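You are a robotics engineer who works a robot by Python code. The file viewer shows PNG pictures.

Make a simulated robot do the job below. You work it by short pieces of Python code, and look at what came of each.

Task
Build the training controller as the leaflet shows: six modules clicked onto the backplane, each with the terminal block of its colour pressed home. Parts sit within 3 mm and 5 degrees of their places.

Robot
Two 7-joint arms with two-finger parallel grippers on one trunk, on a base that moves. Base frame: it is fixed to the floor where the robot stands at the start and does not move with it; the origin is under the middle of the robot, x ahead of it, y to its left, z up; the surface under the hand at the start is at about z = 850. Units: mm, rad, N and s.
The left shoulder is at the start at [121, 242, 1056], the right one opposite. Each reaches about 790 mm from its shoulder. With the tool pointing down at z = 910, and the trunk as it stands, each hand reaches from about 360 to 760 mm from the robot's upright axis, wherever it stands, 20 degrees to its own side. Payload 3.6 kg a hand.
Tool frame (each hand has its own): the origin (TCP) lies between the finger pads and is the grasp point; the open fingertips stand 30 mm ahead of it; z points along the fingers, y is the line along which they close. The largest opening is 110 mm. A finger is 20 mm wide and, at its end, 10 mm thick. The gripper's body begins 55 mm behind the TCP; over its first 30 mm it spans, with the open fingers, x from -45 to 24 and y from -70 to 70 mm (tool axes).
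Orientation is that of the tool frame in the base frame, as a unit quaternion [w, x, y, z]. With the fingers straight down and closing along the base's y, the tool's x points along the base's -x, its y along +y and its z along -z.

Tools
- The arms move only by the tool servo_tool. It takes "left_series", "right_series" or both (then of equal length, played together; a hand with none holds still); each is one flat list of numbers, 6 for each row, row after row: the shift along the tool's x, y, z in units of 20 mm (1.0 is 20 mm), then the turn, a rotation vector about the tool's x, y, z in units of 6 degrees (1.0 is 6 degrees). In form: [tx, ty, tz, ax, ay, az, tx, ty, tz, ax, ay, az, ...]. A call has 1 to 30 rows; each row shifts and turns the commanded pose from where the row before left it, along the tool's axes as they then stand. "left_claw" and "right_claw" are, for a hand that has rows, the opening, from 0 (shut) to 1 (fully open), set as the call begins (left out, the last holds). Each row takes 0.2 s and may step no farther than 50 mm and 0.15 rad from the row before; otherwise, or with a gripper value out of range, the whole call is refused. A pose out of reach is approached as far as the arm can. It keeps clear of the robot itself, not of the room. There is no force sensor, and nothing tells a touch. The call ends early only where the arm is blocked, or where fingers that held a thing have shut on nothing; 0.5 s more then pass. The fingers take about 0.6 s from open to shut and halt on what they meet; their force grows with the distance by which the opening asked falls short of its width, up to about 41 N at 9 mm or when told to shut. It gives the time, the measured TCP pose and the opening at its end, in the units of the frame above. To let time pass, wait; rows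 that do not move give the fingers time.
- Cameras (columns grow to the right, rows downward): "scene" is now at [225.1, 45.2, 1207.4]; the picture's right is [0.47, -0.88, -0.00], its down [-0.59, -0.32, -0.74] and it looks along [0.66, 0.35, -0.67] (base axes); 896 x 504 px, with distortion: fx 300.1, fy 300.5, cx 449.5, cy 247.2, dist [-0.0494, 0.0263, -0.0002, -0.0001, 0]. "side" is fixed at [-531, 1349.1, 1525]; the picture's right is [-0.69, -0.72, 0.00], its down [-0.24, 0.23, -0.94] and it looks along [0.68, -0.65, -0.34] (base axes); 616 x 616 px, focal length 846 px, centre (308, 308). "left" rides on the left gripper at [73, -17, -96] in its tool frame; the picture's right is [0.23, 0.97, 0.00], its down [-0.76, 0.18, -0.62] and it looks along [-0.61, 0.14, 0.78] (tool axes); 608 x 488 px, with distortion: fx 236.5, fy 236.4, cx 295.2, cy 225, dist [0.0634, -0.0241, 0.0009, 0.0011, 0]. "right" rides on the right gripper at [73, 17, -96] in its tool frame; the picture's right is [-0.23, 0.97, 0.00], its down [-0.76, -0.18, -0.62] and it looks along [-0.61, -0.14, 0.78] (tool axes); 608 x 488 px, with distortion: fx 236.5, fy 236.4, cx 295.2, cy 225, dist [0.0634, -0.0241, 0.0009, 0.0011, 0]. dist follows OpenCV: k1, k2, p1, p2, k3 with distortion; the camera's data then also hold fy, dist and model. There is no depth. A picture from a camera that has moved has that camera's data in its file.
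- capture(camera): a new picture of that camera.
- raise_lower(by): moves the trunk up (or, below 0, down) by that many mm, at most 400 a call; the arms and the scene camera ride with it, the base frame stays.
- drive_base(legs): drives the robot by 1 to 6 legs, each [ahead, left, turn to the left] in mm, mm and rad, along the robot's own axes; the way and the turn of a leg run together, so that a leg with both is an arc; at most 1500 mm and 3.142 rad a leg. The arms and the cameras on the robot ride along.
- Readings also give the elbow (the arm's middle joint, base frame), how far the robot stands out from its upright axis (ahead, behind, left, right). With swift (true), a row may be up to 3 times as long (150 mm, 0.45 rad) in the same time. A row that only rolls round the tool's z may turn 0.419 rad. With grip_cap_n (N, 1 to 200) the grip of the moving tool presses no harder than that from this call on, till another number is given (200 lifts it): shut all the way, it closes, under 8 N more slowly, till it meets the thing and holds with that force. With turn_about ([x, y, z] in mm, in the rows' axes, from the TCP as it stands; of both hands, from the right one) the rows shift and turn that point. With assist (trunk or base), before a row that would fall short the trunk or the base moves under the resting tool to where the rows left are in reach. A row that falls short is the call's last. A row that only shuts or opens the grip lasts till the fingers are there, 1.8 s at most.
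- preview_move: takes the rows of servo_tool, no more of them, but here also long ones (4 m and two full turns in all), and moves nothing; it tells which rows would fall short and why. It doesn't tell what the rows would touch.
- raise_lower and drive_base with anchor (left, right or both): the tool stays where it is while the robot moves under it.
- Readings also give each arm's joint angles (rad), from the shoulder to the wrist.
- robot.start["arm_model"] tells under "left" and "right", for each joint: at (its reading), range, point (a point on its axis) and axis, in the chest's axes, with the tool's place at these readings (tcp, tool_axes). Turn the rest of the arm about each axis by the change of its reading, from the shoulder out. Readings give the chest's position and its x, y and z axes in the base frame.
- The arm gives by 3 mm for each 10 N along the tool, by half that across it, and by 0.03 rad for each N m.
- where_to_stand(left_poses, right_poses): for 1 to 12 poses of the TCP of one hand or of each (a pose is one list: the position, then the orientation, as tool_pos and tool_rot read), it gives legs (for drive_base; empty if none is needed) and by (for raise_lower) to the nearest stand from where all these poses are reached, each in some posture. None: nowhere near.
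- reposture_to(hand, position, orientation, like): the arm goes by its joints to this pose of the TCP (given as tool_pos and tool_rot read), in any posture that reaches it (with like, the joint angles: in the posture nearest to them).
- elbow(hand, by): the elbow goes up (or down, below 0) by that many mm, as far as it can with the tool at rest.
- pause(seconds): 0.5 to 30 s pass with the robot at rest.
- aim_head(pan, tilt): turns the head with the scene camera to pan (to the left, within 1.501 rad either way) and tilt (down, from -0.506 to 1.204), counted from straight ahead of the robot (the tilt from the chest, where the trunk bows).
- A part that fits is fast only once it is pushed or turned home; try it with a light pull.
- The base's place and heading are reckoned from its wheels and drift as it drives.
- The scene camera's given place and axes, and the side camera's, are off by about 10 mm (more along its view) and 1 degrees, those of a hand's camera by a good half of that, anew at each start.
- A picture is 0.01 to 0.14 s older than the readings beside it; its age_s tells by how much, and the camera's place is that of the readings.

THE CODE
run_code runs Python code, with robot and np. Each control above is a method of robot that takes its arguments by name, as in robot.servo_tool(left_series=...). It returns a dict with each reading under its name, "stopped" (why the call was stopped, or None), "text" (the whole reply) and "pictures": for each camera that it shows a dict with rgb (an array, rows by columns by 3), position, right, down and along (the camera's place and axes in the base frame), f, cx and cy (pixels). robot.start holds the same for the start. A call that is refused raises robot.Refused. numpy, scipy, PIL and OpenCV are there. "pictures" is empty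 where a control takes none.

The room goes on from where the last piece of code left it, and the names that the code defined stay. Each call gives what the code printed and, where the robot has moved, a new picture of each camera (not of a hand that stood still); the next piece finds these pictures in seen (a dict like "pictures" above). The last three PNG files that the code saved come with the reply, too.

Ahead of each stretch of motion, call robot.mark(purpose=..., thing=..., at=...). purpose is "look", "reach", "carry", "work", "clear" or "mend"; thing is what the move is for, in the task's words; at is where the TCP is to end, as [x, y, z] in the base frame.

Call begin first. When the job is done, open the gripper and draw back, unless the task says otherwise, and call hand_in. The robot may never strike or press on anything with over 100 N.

Request:
begin()

```text
The code runs in /workdir/runs/start0.
t: 0.0
left_tool_pos: [324.6, 468.2, 1122.9]
left_tool_rot: [0.0, 0.0, 1.0, 0.0]
left_grip_width: 110.2
left_joint angles: [2.32, -0.188, 1.105, 1.89, 0.005, 2.424, 0.295]
left_elbow: [394.1, 212.7, 1207.1]
right_tool_pos: [345.5, 44.5, 1143.6]
right_tool_rot: [-0.001, 0.001, 1.0, 0.0]
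right_grip_width: 110.0
right_joint angles: [2.588, 0.08, -1.389, 1.611, -1.566, 2.149, -2.224]
right_elbow: [349.4, -236.5, 1267.6]
trunk travel left (down, up): [-174.0, 589.0]
robot x, y, heading: [-1.6, -0.6, 0.005]
stands out: [468.0, 272.0, 539.0, 305.0]
chest position: [100.9, -0.2, 1061.4]
chest axes: [[0.9593, 0.0, -0.2825], [0.0, 1.0, -0.0001], [0.2825, 0.0001, 0.9593]]
head pan, tilt: [0.494, 0.731]
at 0 s; pictures: scene, right, left, side
```

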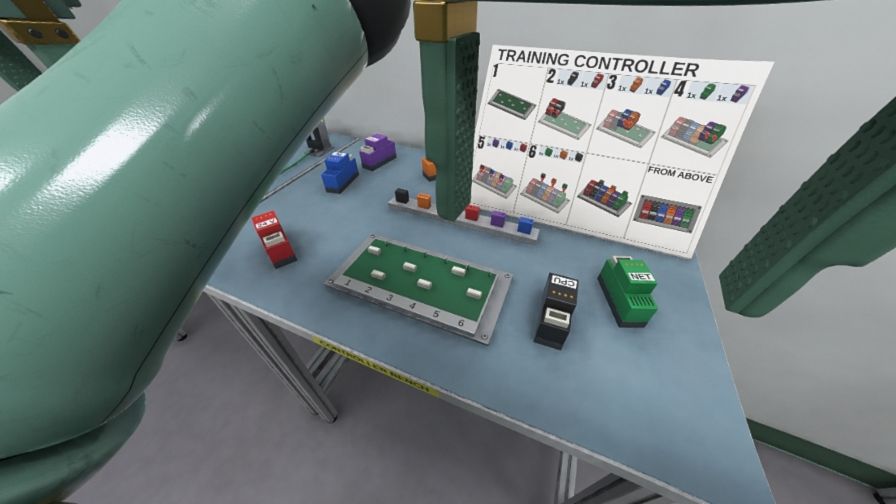

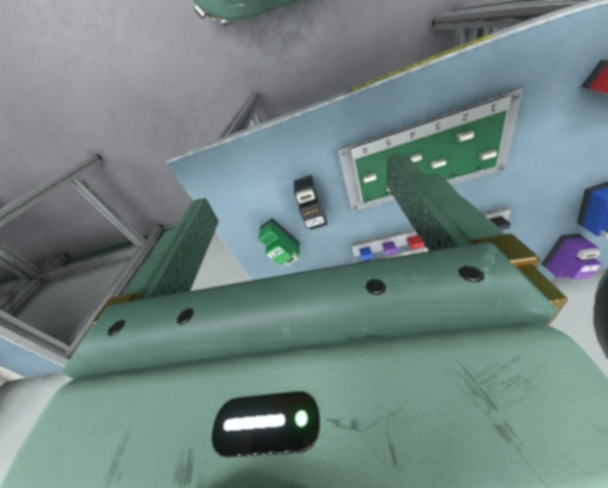

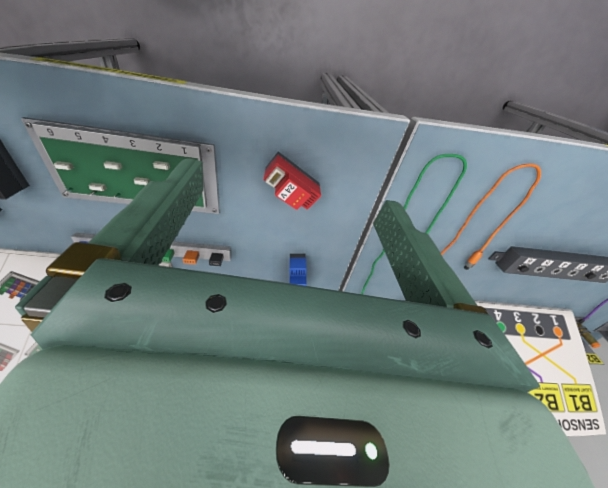

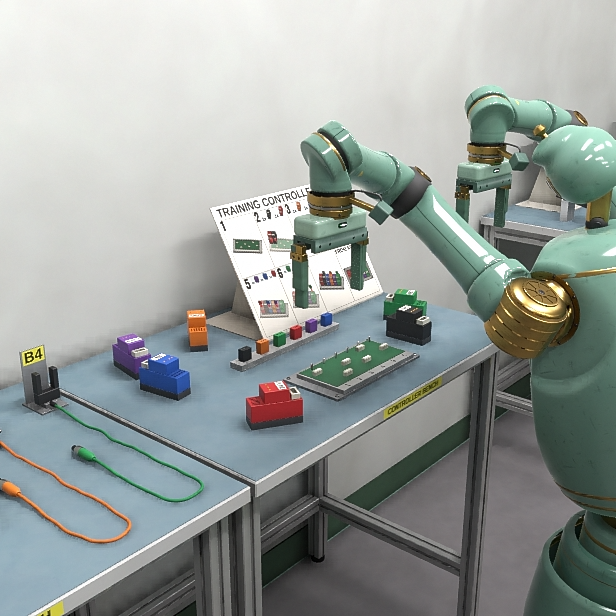

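```python
import cv2, os, json
from PIL import Image
print(os.getcwd())
print({k:v for k,v in robot.start.items() if k not in('pictures','text')})
P=robot.start['pictures']
for k,p in P.items():
    print(k,{a:b for a,b in p.items() if a!='rgb'}, p['rgb'].shape)
def crop(p,x0,y0,x1,y1,s,name):
    im=p['rgb'] if isinstance(p,dict) else p
    c=im[y0:y1,x0:x1]
    c=cv2.resize(c,None,fx=s,fy=s,interpolation=cv2.INTER_CUBIC)
    Image.fromarray(c).save(name)
crop(P['scene'],460,35,785,270,4,'a.png')
crop(P['scene'],230,120,680,360,3,'b.png')
crop(P['side'],90,180,460,450,4,'c.png')
```

```text
/workdir/runs/start0
{'stopped': None, 't': 0.0, 'left_tool_pos': [324.6, 468.2, 1122.9], 'left_tool_rot': [0.0, 0.0, 1.0, 0.0], 'left_grip_width': 110.2, 'left_joint angles': [2.32, -0.188, 1.105, 1.89, 0.005, 2.424, 0.295], 'left_elbow': [394.1, 212.7, 1207.1], 'right_tool_pos': [345.5, 44.5, 1143.6], 'right_tool_rot': [-0.001, 0.001, 1.0, 0.0], 'right_grip_width': 110.0, 'right_joint angles': [2.588, 0.08, -1.389, 1.611, -1.566, 2.149, -2.224], 'right_elbow': [349.4, -236.5, 1267.6], 'trunk travel left (down, up)': [-174.0, 589.0], 'robot x, y, heading': [-1.6, -0.6, 0.005], 'stands out': [468.0, 272.0, 539.0, 305.0], 'chest position': [100.9, -0.2, 1061.4], 'chest axes': [[0.9593, 0.0, -0.2825], [0.0, 1.0, -0.0001], [0.2825, 0.0001, 0.9593]], 'head pan, tilt': [0.494, 0.731], 'arm_model': {'left': {'at': [2.31954, -0.18919, 1.10479, 1.89054, 0.00471, 2.42409, 0.29566], 'range': [[-1.15192, 2.96706], [-0.40143, 2.56563], [-2.56563, 2.56563], [0.03491, 2.51327], [-2.86234, 2.86234], [-2.86234, 2.86234], [-3.00197, 3.00197]], 'point': [[19.3, 173.5, 0.1], [19.3, 241.6, 0.2], [86.6, 224.0, 62.8], [238.3, 208.4, 221.8], [219.7, 293.5, 263.8], [141.4, 468.2, 305.1], [157.0, 468.2, 252.4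]], 'axis': [[0.0, -1.0, -0.0001], [-0.6811, -0.0001, 0.7322], [-0.7191, 0.1882, -0.6689], [-0.6704, -0.4414, 0.5965], [0.3997, -0.8921, -0.2108], [-0.3831, -0.8288, 0.4079], [-0.2831, -0.0006, 0.9591]], 'slides': [False, False, False, False, False, False, False], 'tcp': [195.2, 468.3, 122.9], 'tool_axes': [[-0.9591, -0.0004, -0.2831], [-0.0006, 1.0, 0.0005], [0.2831, 0.0006, -0.9591]]}, 'right': {'at': [2.58815, 0.08081, -1.38893, 1.61164, -1.56539, 2.14937, -2.22268], 'range': [[-1.15192, 2.96706], [-0.40143, 2.56563], [-2.56563, 2.56563], [0.03491, 2.51327], [-2.86234, 2.86234], [-2.86234, 2.86234], [-3.00197, 3.00197]], 'point': [[19.3, -173.8, 0.1], [19.3, -241.8, 0.1], [68.3, -249.4, 79.5], [179.3, -238.5, 269.5], [182.1, -149.1, 306.2], [155.9, 43.4, 331.2], [171.4, 43.4, 278.5]], 'axis': [[0.0, -1.0, -0.0001], [0.851, 0.0001, -0.5251], [0.5234, -0.0808, 0.8483], [-0.8447, -0.1804, 0.504], [-0.1336, 0.9827, 0.1279], [-0.5196, 0.5259, -0.6734], [0.2814, 0.0005, -0.9596]], 'slides': [False, False, False, False, False, False, False], 'tcp': [209.4, 43.5, 148.9], 'tool_axes': [[-0.9596, 0.0004, -0.2814], [0.0003, 1.0, 0.0006], [0.2814, 0.0005, -0.9596]]}}}
scene {'position': array([ 225.1,   45.2, 1207.4]), 'right': array([ 4.737e-01, -8.807e-01, -2.000e-04]), 'down': array([-0.5882, -0.3162, -0.7443]), 'along': array([ 0.6554,  0.3527, -0.6679]), 'f': 300.1, 'cx': 449.5, 'cy': 247.2, 'fy': 300.5, 'dist': array([-0.0494,  0.0263, -0.0002, -0.0001,  0.    ]), 'model': 'radial', 'age_s': 0.039} (504, 896, 3)
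right {'position': array([ 272.4,   60.7, 1240.6]), 'right': array([ 2.271e-01,  9.739e-01, -2.000e-04]), 'down': array([ 0.762 , -0.1776,  0.6227]), 'along': array([ 0.6065, -0.1416, -0.7825]), 'f': 236.5, 'cx': 295.2, 'cy': 225.0, 'fy': 236.4, 'dist': array([ 0.0634, -0.0241,  0.0009,  0.0011,  0.    ]), 'model': 'radial', 'age_s': 0.042} (488, 608, 3)
left {'position': array([ 253.1,  452.2, 1218.9]), 'right': array([-2.283e-01,  9.736e-01, -7.000e-04]), 'down': array([0.762 , 0.1792, 0.6223]), 'along': array([ 0.606 ,  0.1415, -0.7827]), 'f': 236.5, 'cx': 295.2, 'cy': 225.0, 'fy': 236.4, 'dist': array([ 0.0634, -0.0241,  0.0009,  0.0011,  0.    ]), 'model': 'radial', 'age_s': 0.022} (488, 608, 3)
side {'position': array([-531. , 1349.1, 1525. ]), 'right': array([-0.6946, -0.7194,  0.    ]), 'down': array([-0.2434,  0.235 , -0.941 ]), 'along': array([ 0.677 , -0.6536, -0.3383]), 'f': 846.2, 'cx': 308.0, 'cy': 308.0, 'age_s': 0.067} (616, 616, 3)
at 0 s; pictures: a.png, b.png, c.png
```

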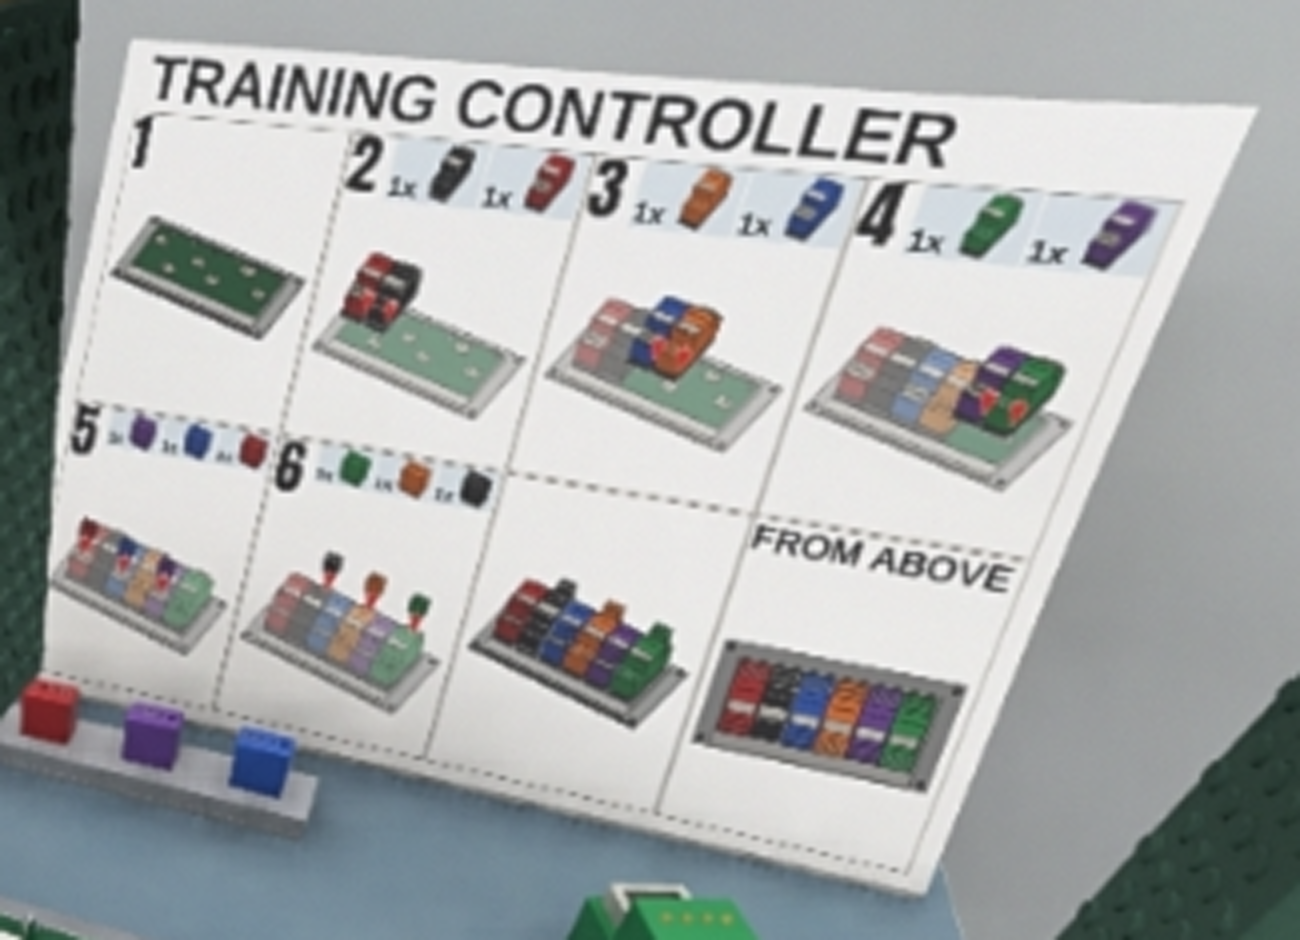

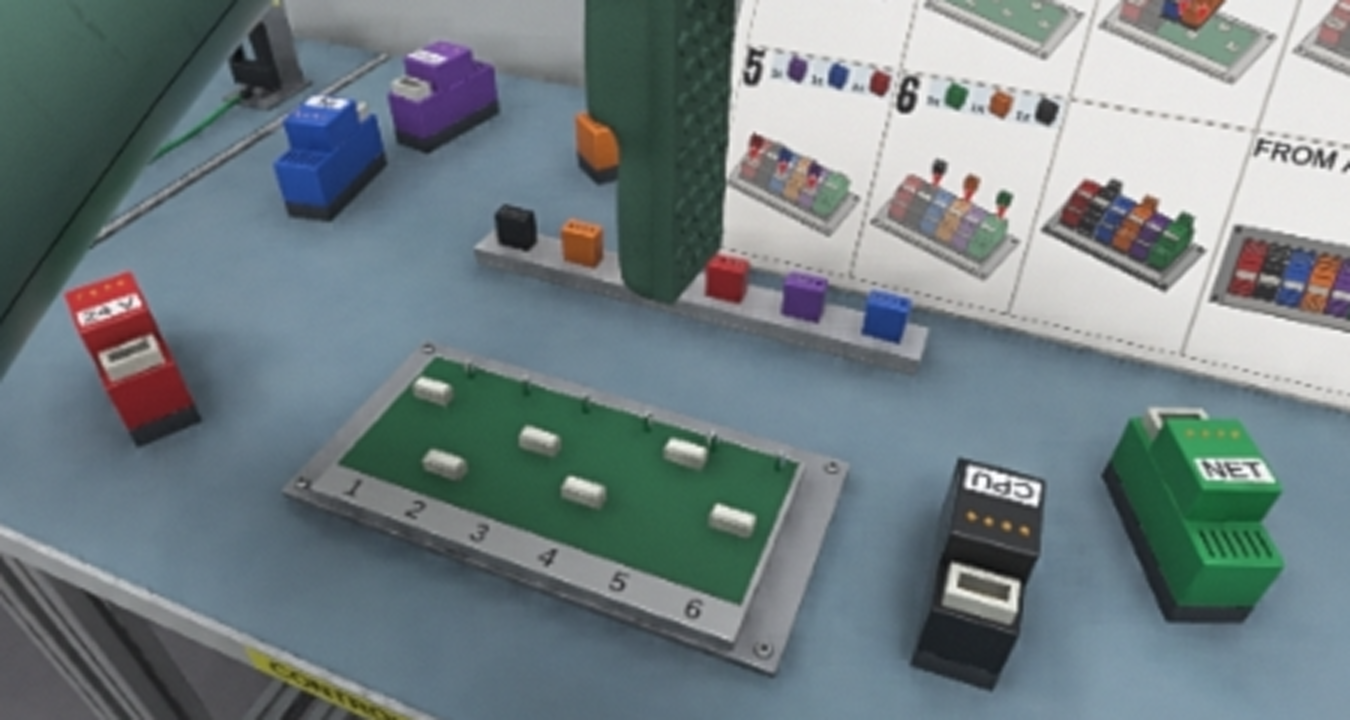

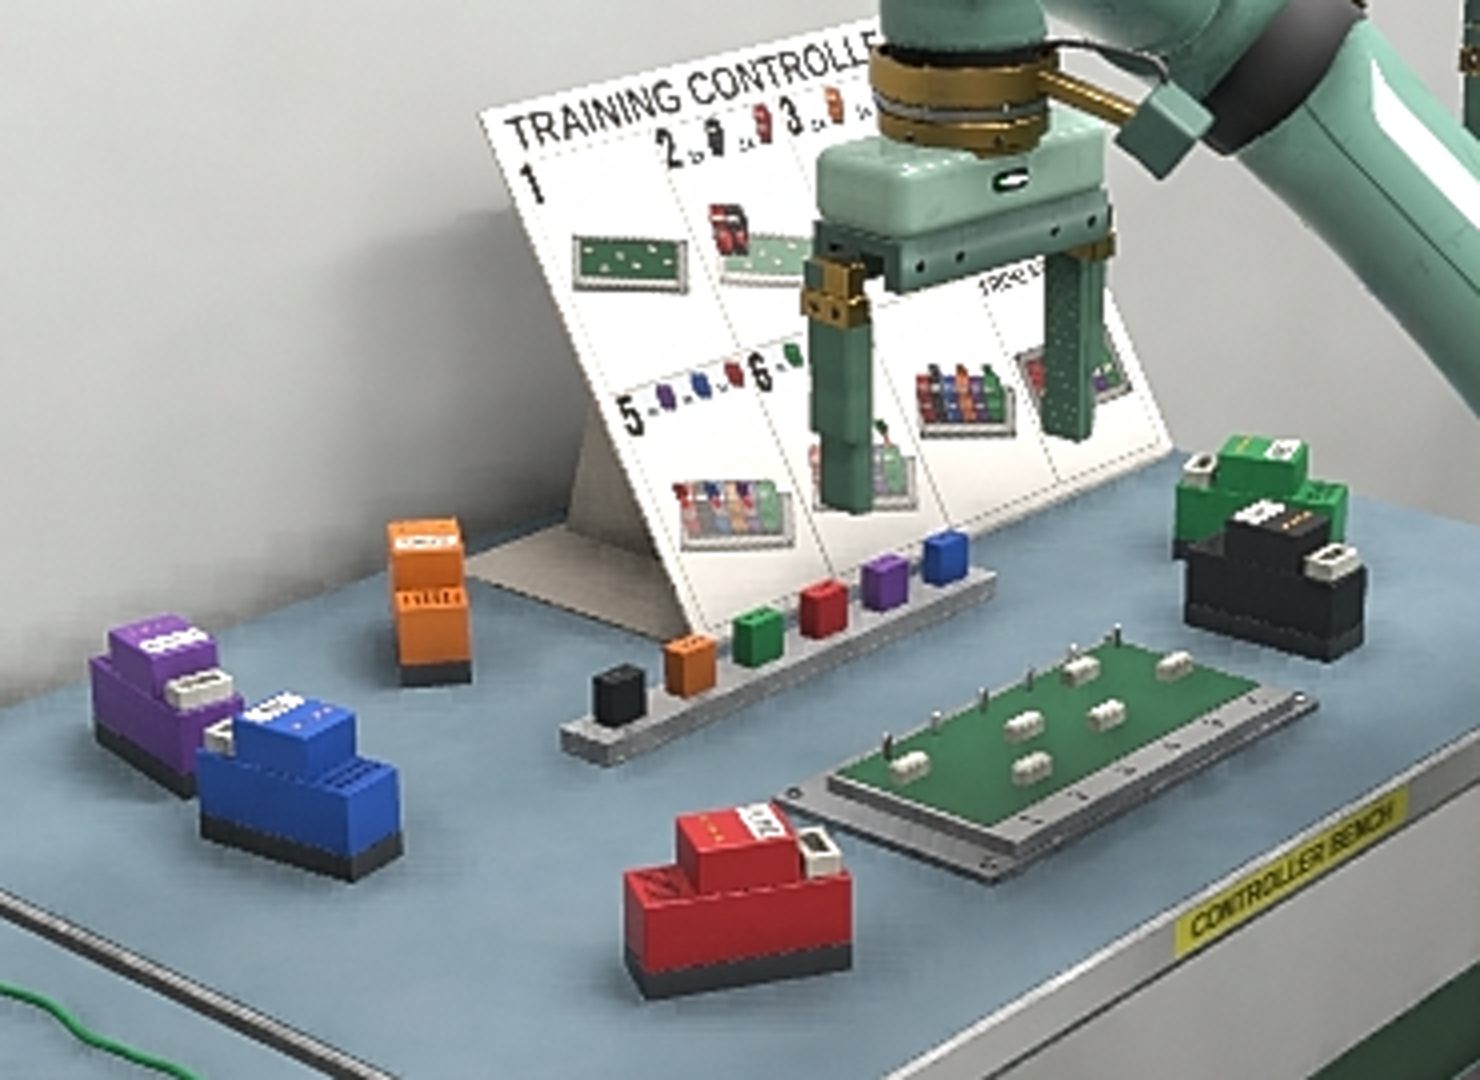

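```python
from scipy.spatial.transform import Rotation as Rot
from scipy.optimize import least_squares
np.set_printoptions(precision=2,suppress=True,linewidth=150)
def Kd(p):
    K=np.array([[p['f'],0,p['cx']],[0,p.get('fy',p['f']),p['cy']],[0,0,1.]])
    return K,np.array(p.get('dist',np.zeros(5)),float)
def Rc(p):
    M=np.stack([p['right'],p['down'],p['along']],1)
    U,_,V=np.linalg.svd(M); return U@V
def ray(p,uv):
    K,d=Kd(p)
    n=cv2.undistortPointsIter(np.array(uv,float).reshape(-1,1,2),K,d,None,None,(3,100,1e-9)).reshape(-1,2)
    v=np.c_[n,np.ones(len(n))]@Rc(p).T
    return v/np.linalg.norm(v,axis=1)[:,None]
def onz(p,uv,z):
    v=ray(p,uv); o=np.array(p['position'])
    return o+v*((z-o[2])/v[:,2])[:,None]
def proj(p,X):
    K,d=Kd(p)
    c=(np.array(X,float).reshape(-1,3)-p['position'])@Rc(p)
    x=c[:,0]/c[:,2];y=c[:,1]/c[:,2];r2=x*x+y*y
    k=1+d[0]*r2+d[1]*r2*r2+d[4]*r2**3
    xd=x*k+2*d[2]*x*y+d[3]*(r2+2*x*x); yd=y*k+d[2]*(r2+2*y*y)+2*d[3]*x*y
    return np.c_[K[0,0]*xd+K[0,2],K[1,1]*yd+K[1,2]]
def gcrop(p,x0,y0,x1,y1,s,name=None,step=10,pts=None,lines=None,gamma=1.0):
    im=p['rgb']
    if gamma!=1: im=(255*(im/255.)**gamma).astype(np.uint8)
    c=cv2.resize(im[y0:y1,x0:x1],None,fx=s,fy=s,interpolation=cv2.INTER_CUBIC).copy()
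    f=lambda u,v:(int(round((u-x0+.5)*s-.5)),int(round((v-y0+.5)*s-.5)))
    for u in range((x0//step+1)*step,x1,step):
        a=f(u,y0); cv2.line(c,(a[0],0),(a[0],8),(255,255,0),1); cv2.putText(c,str(u),(a[0]-12,20),0,0.4,(255,255,0),1)
        for v in range((y0//step+1)*step,y1,step):
            cv2.circle(c,f(u,v),1,(255,255,0),-1)
    for v in range((y0//step+1)*step,y1,step):
        a=f(x0,v); cv2.line(c,(0,a[1]),(8,a[1]),(255,255,0),1); cv2.putText(c,str(v),(10,a[1]+4),0,0.4,(255,255,0),1)
    if pts is not None:
        for q in pts: cv2.drawMarker(c,f(*q),(255,0,255),cv2.MARKER_CROSS,9,1)
    if lines is not None:
        for L in lines:
            for a,b in zip(L[:-1],L[1:]): cv2.line(c,f(*a),f(*b),(0,255,255),1,cv2.LINE_AA)
    if name: Image.fromarray(c).save(name)
    return c
crop(P['scene'],570,160,720,245,9,'a.png')
crop(P['scene'],465,130,595,220,10,'b.png')
crop(P['scene'],535,90,735,165,7,'c.png')
```

```text
at 0 s; pictures: a.png, b.png, c.png
```

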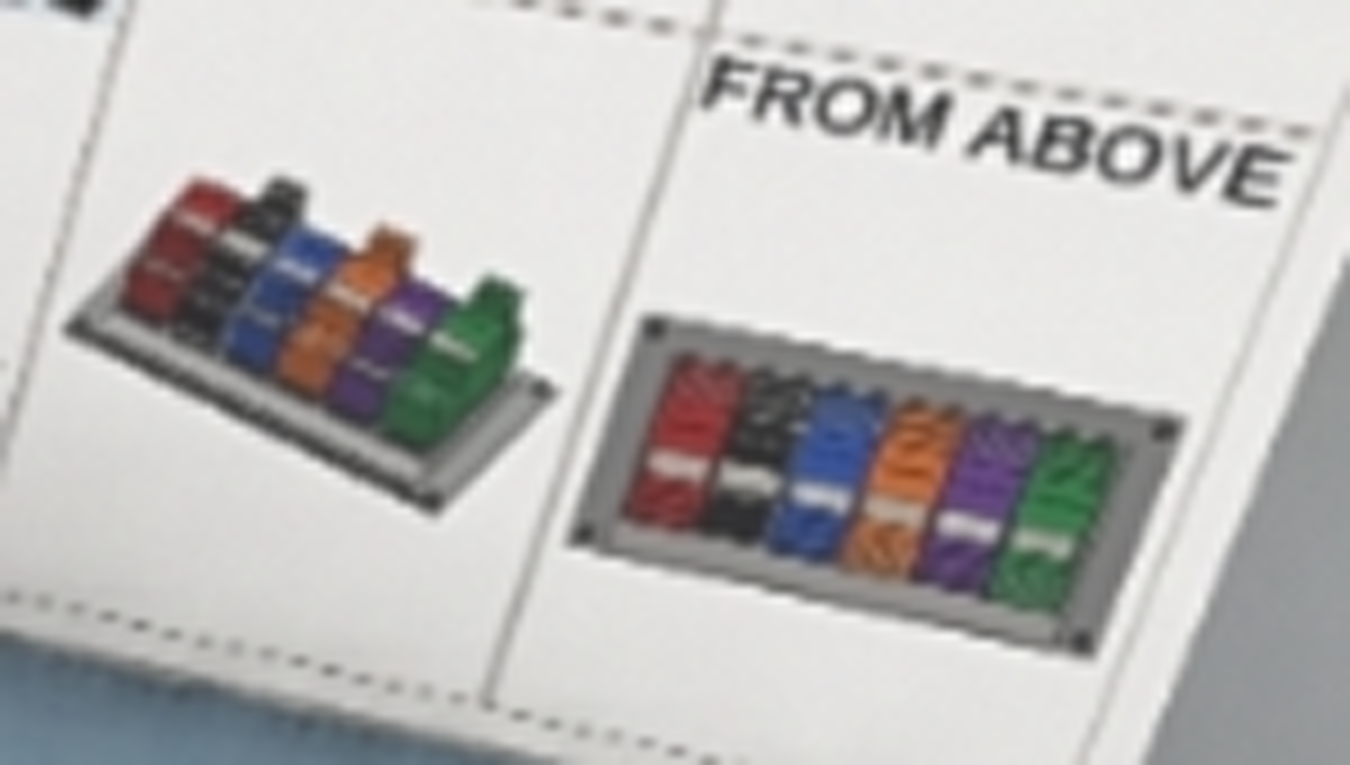

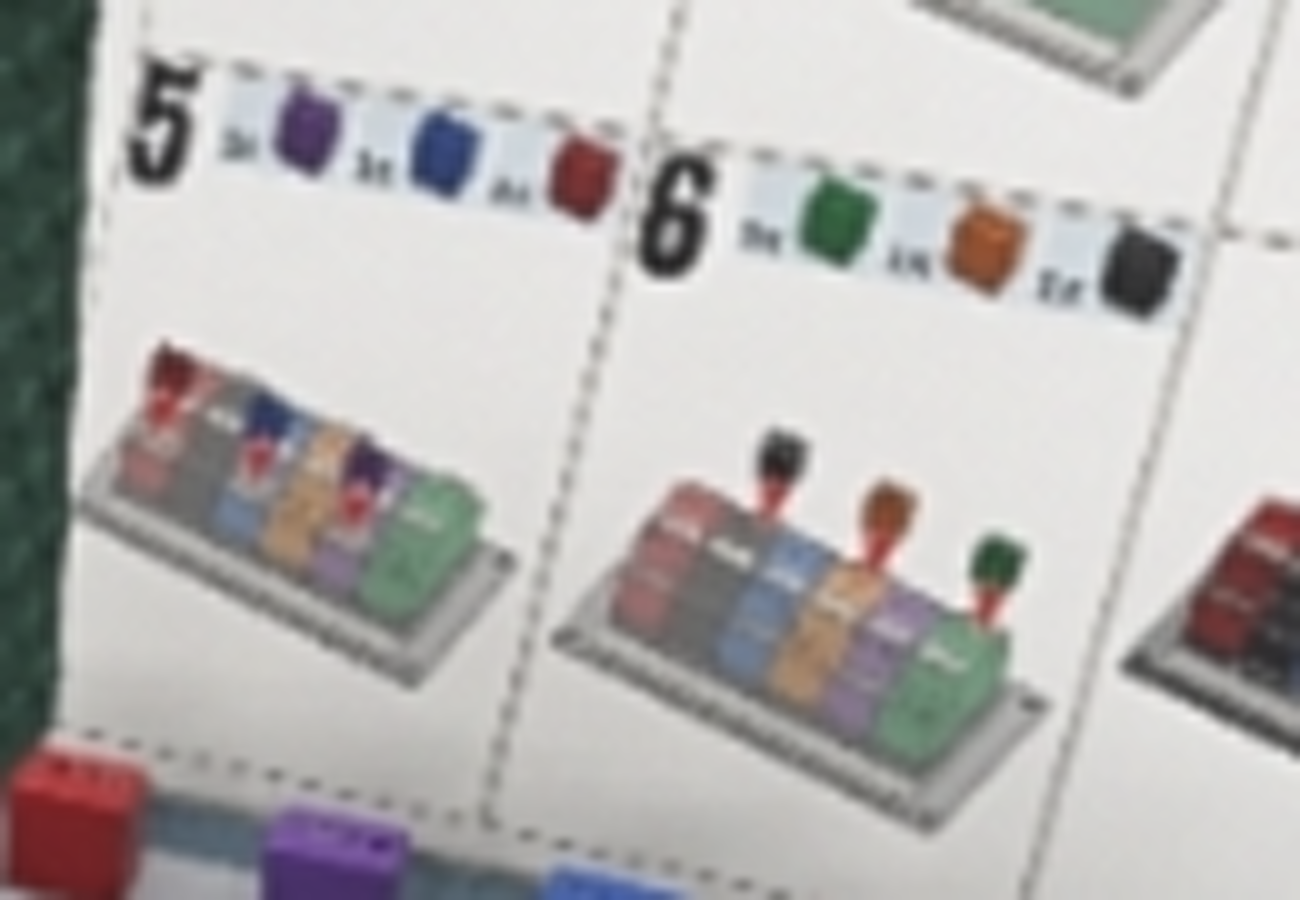

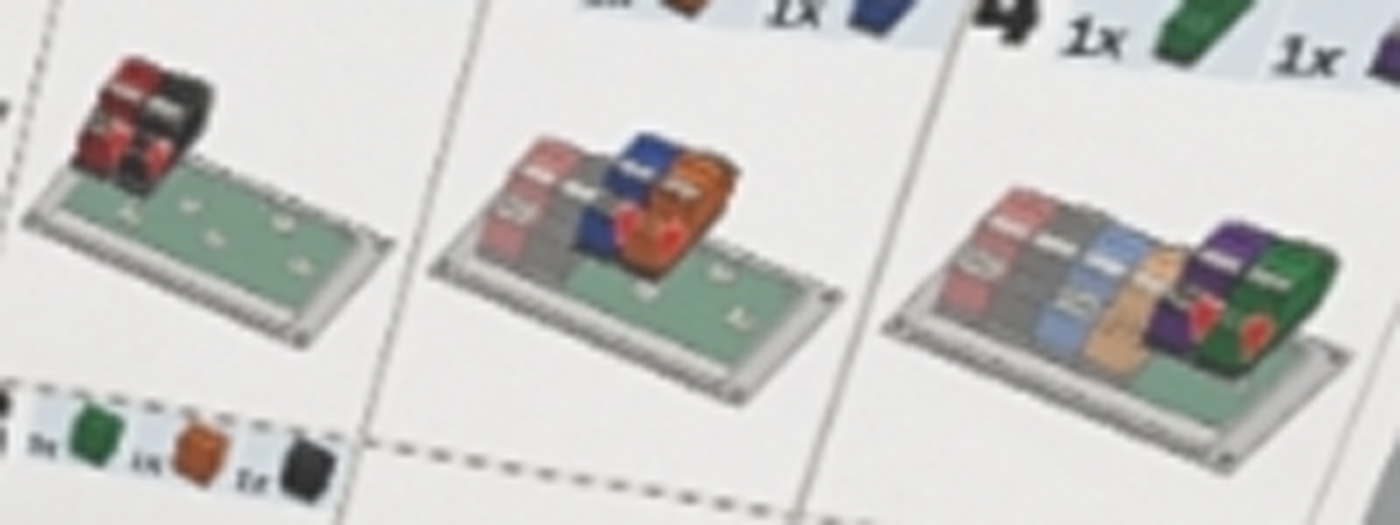

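```python
gcrop(P['scene'],315,222,525,352,7,'a.png')
gcrop(P['right'],330,80,530,220,7,'b.png')
gcrop(P['left'],15,108,225,222,7,'c.png')
```

```text
at 0 s; pictures: a.png, b.png, c.png
```

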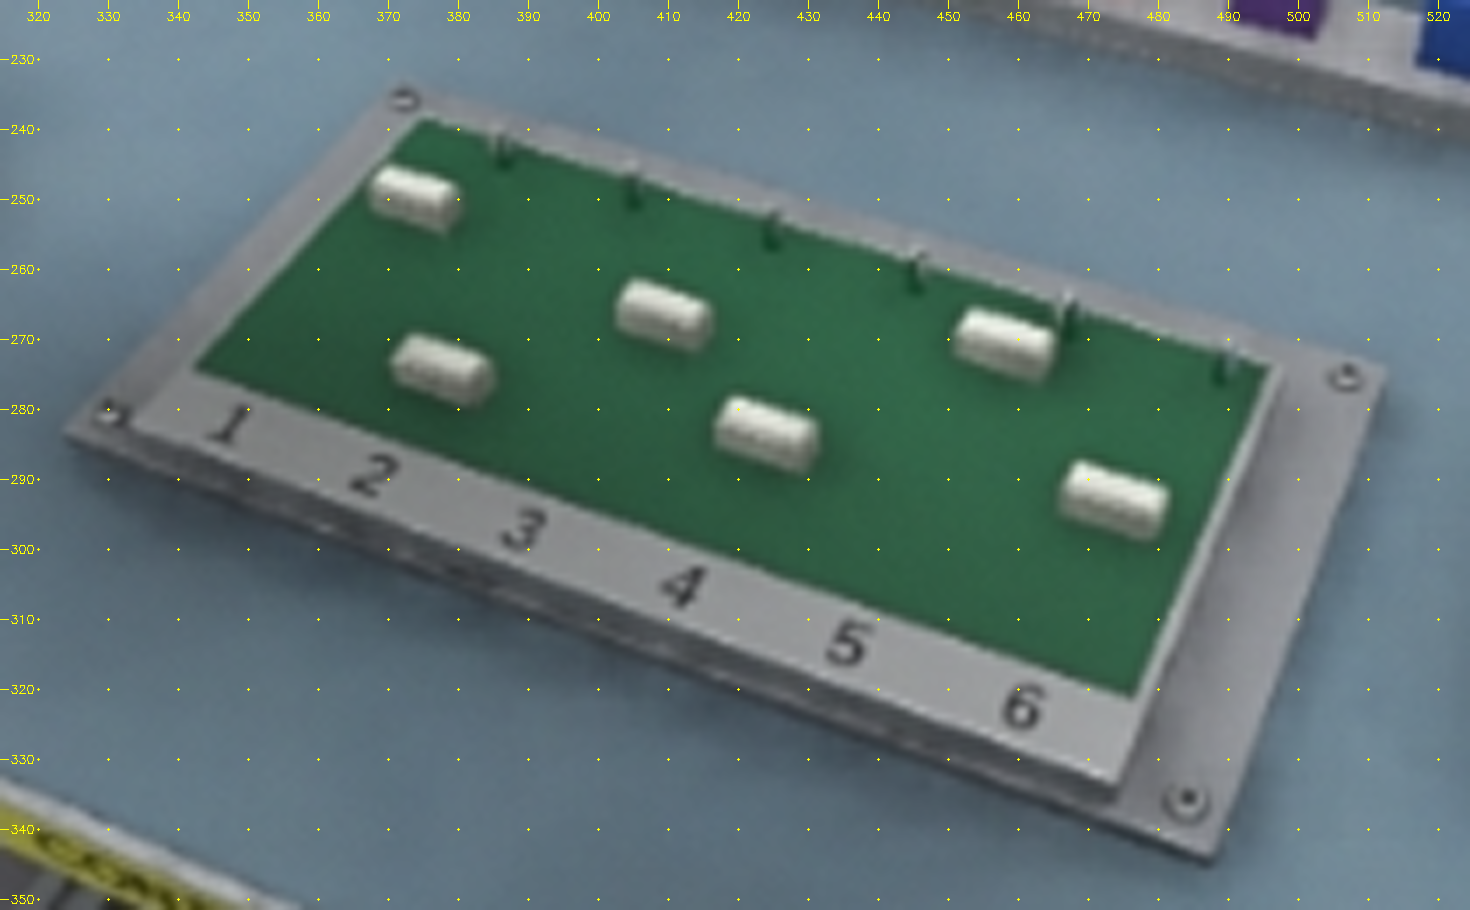

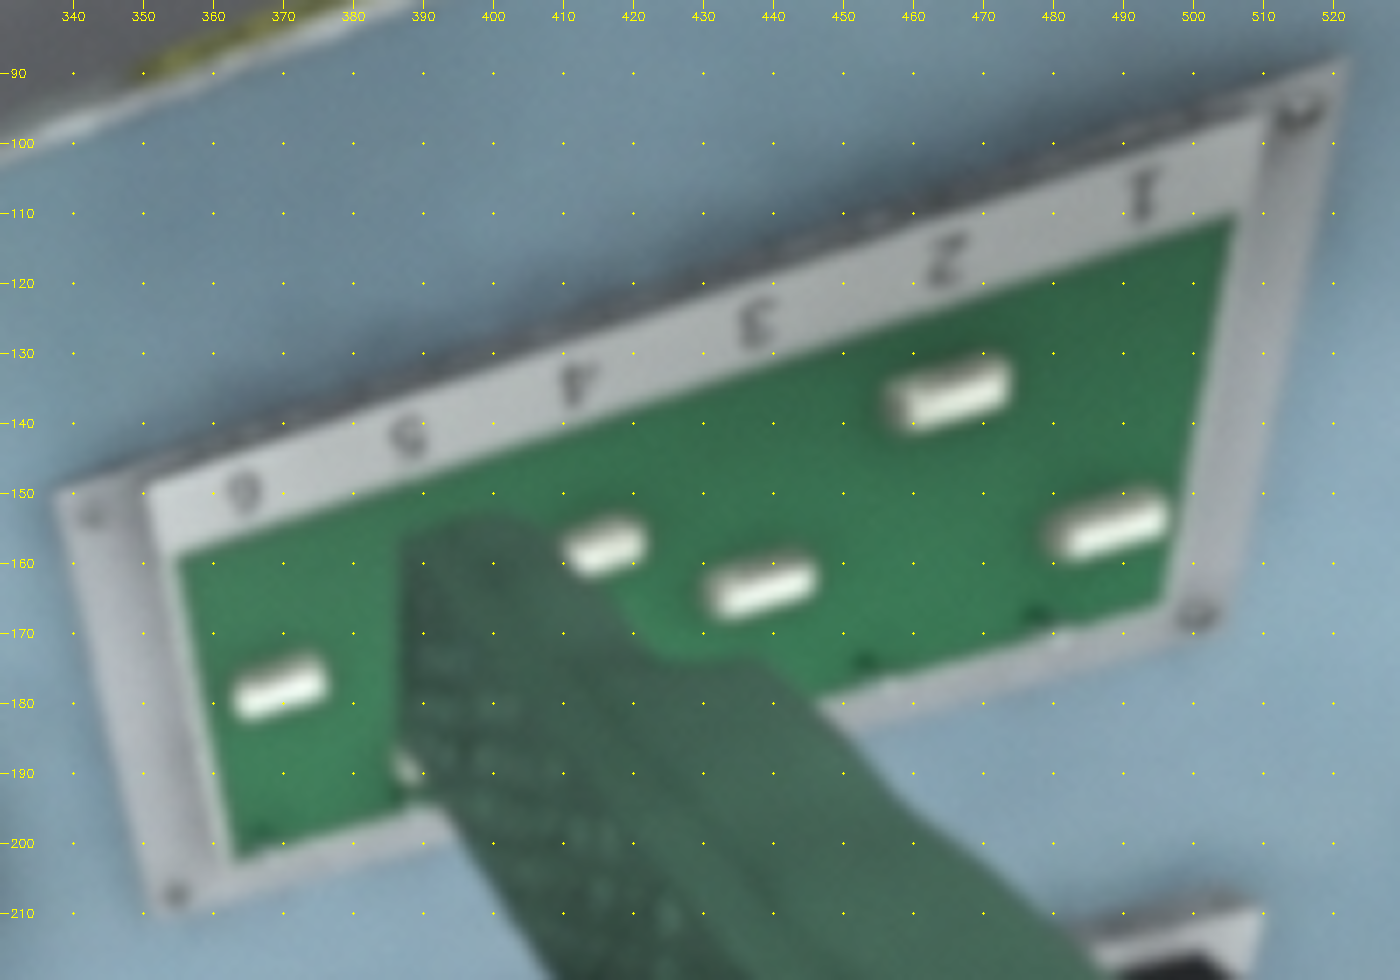

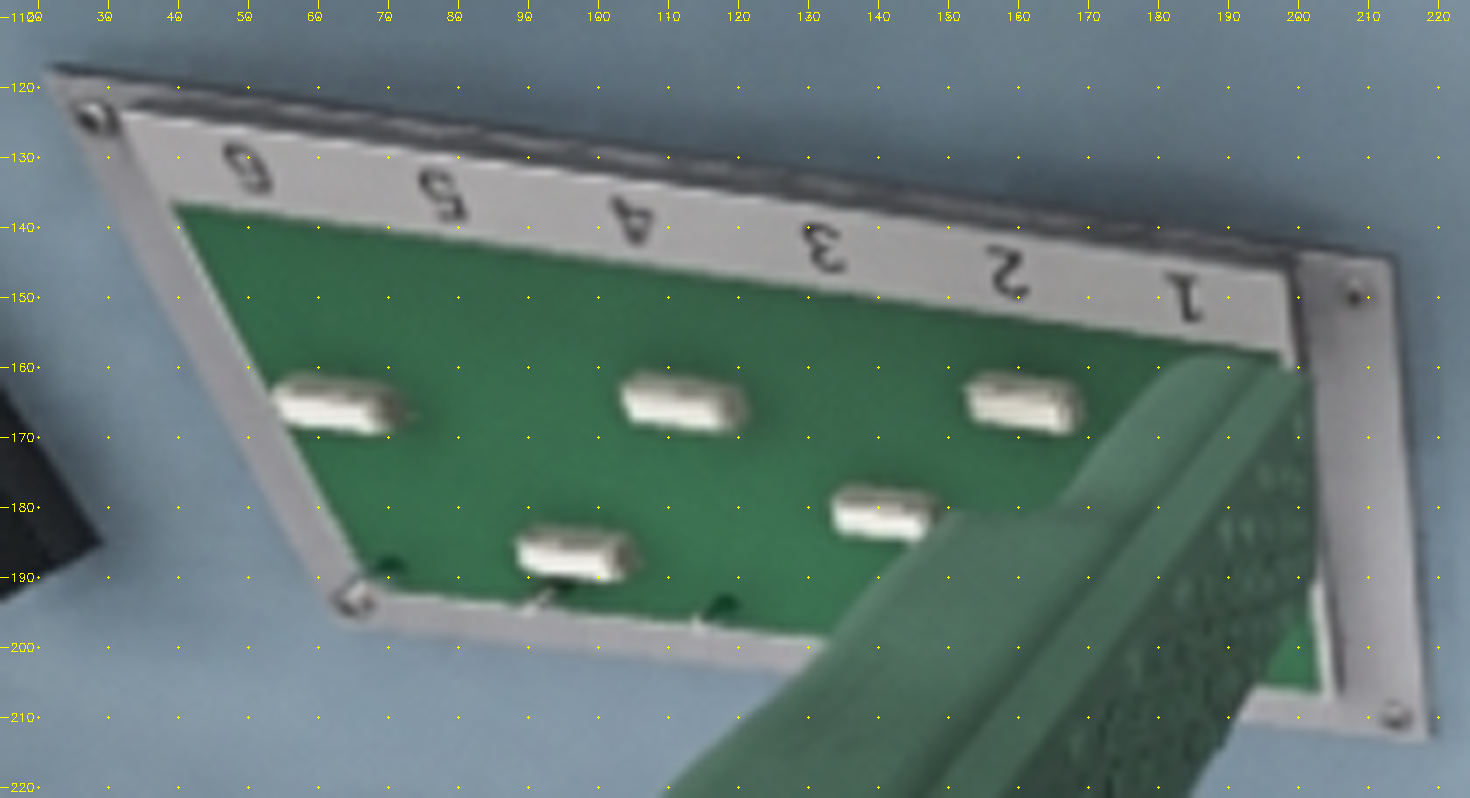

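```python
gcrop(P['side'],275,280,440,408,9,'a.png')
gcrop(P['side'],100,300,260,408,9,'b.png')
gcrop(P['side'],220,300,350,440,8,'c.png')
```

```text
at 0 s; pictures: a.png, b.png, c.png
```

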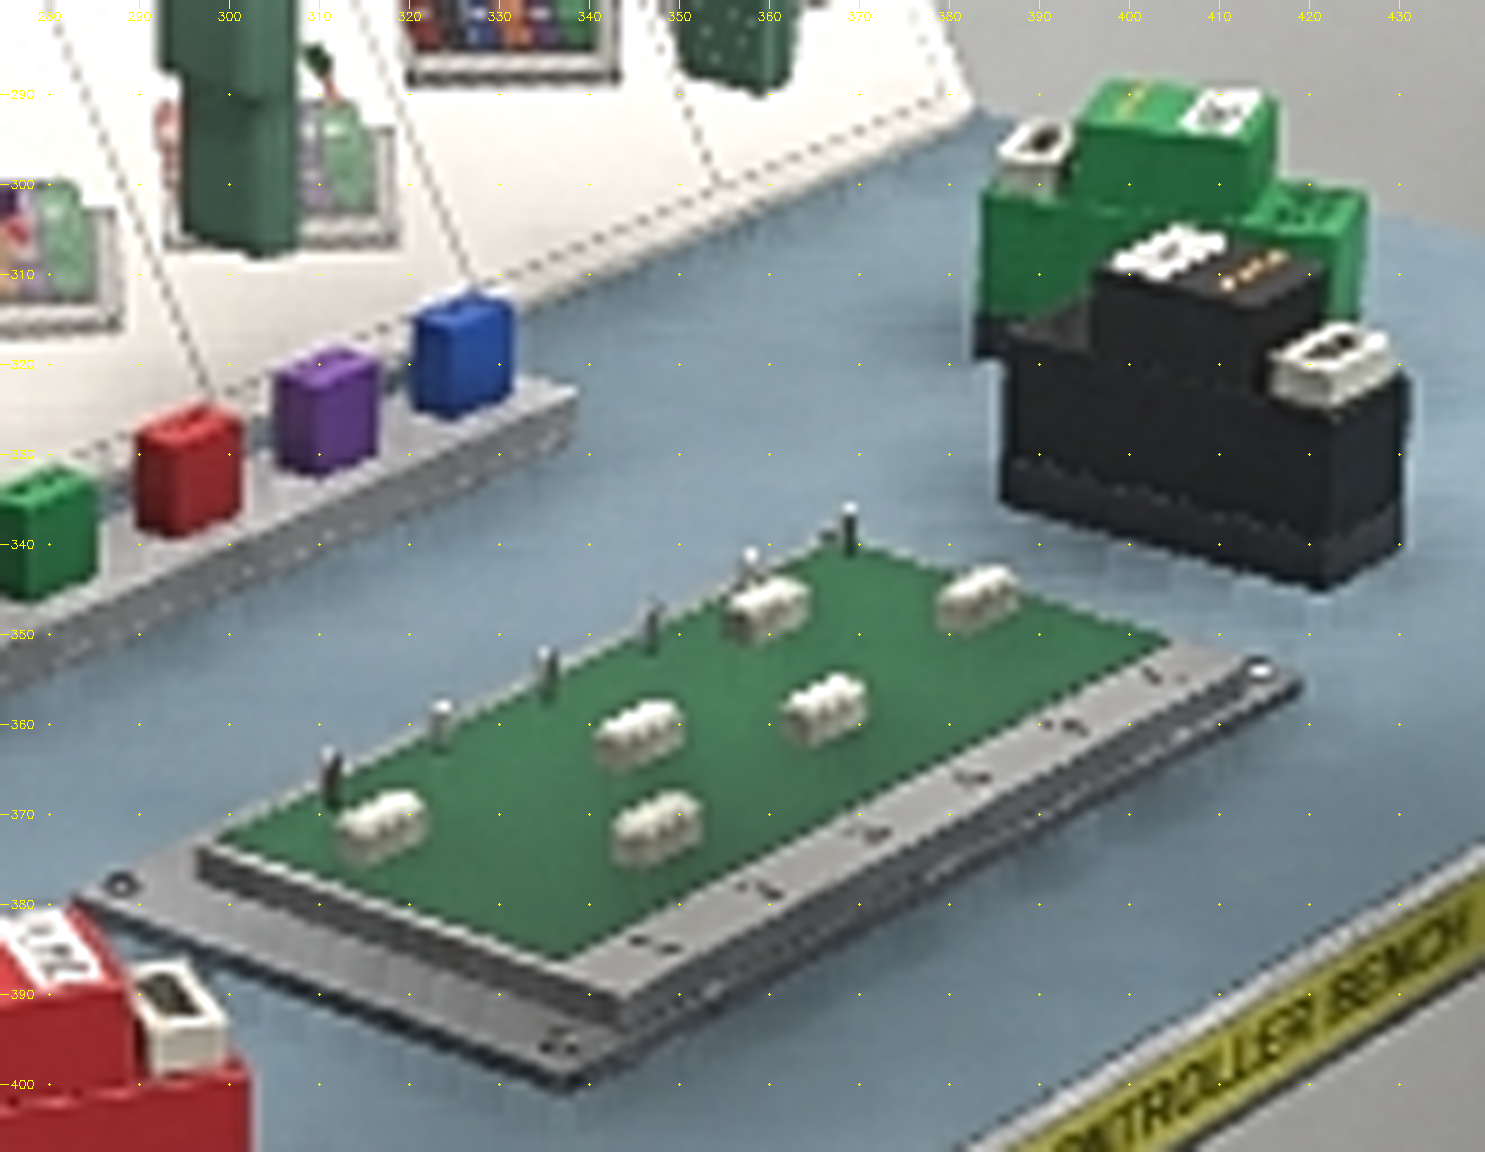

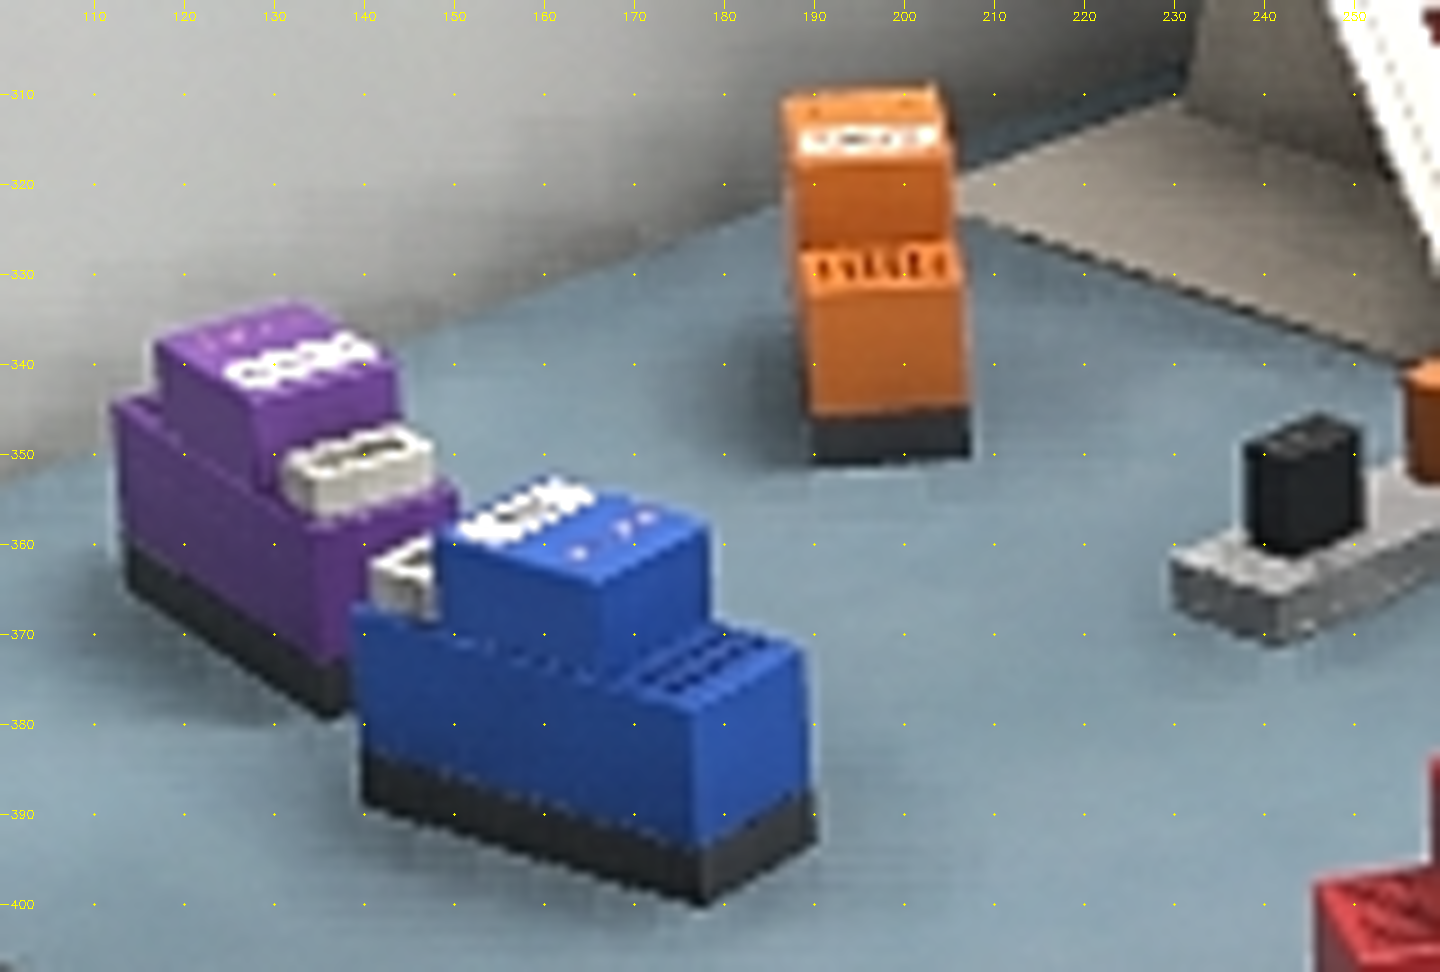

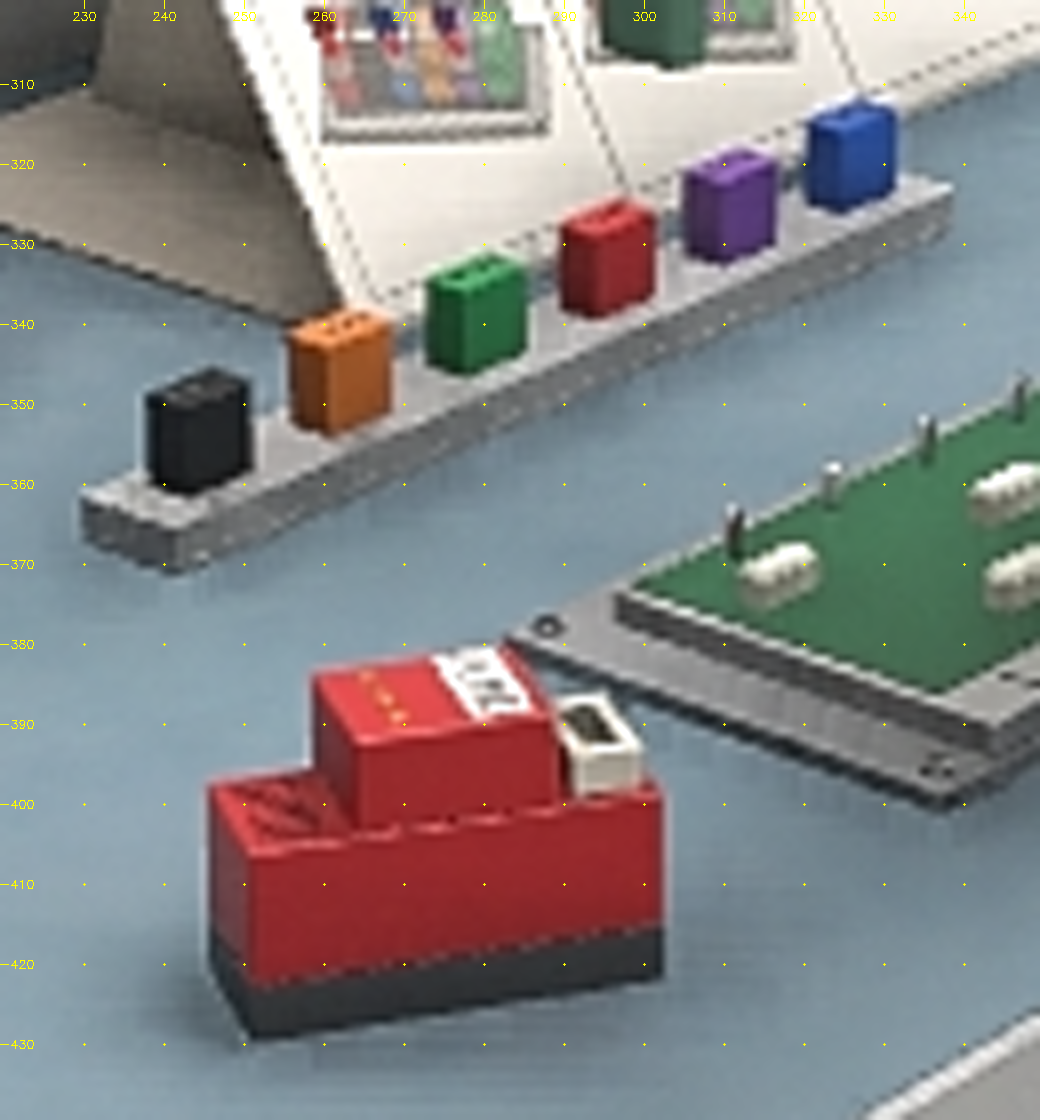

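```python
gcrop(P['scene'],520,245,670,355,10,'a.png',gamma=0.7)
gcrop(P['scene'],240,125,410,275,8,'b.png',gamma=0.8)
gcrop(P['scene'],380,150,550,250,9,'c.png',gamma=0.8)
```

```text
at 0 s; pictures: a.png, b.png, c.png
```

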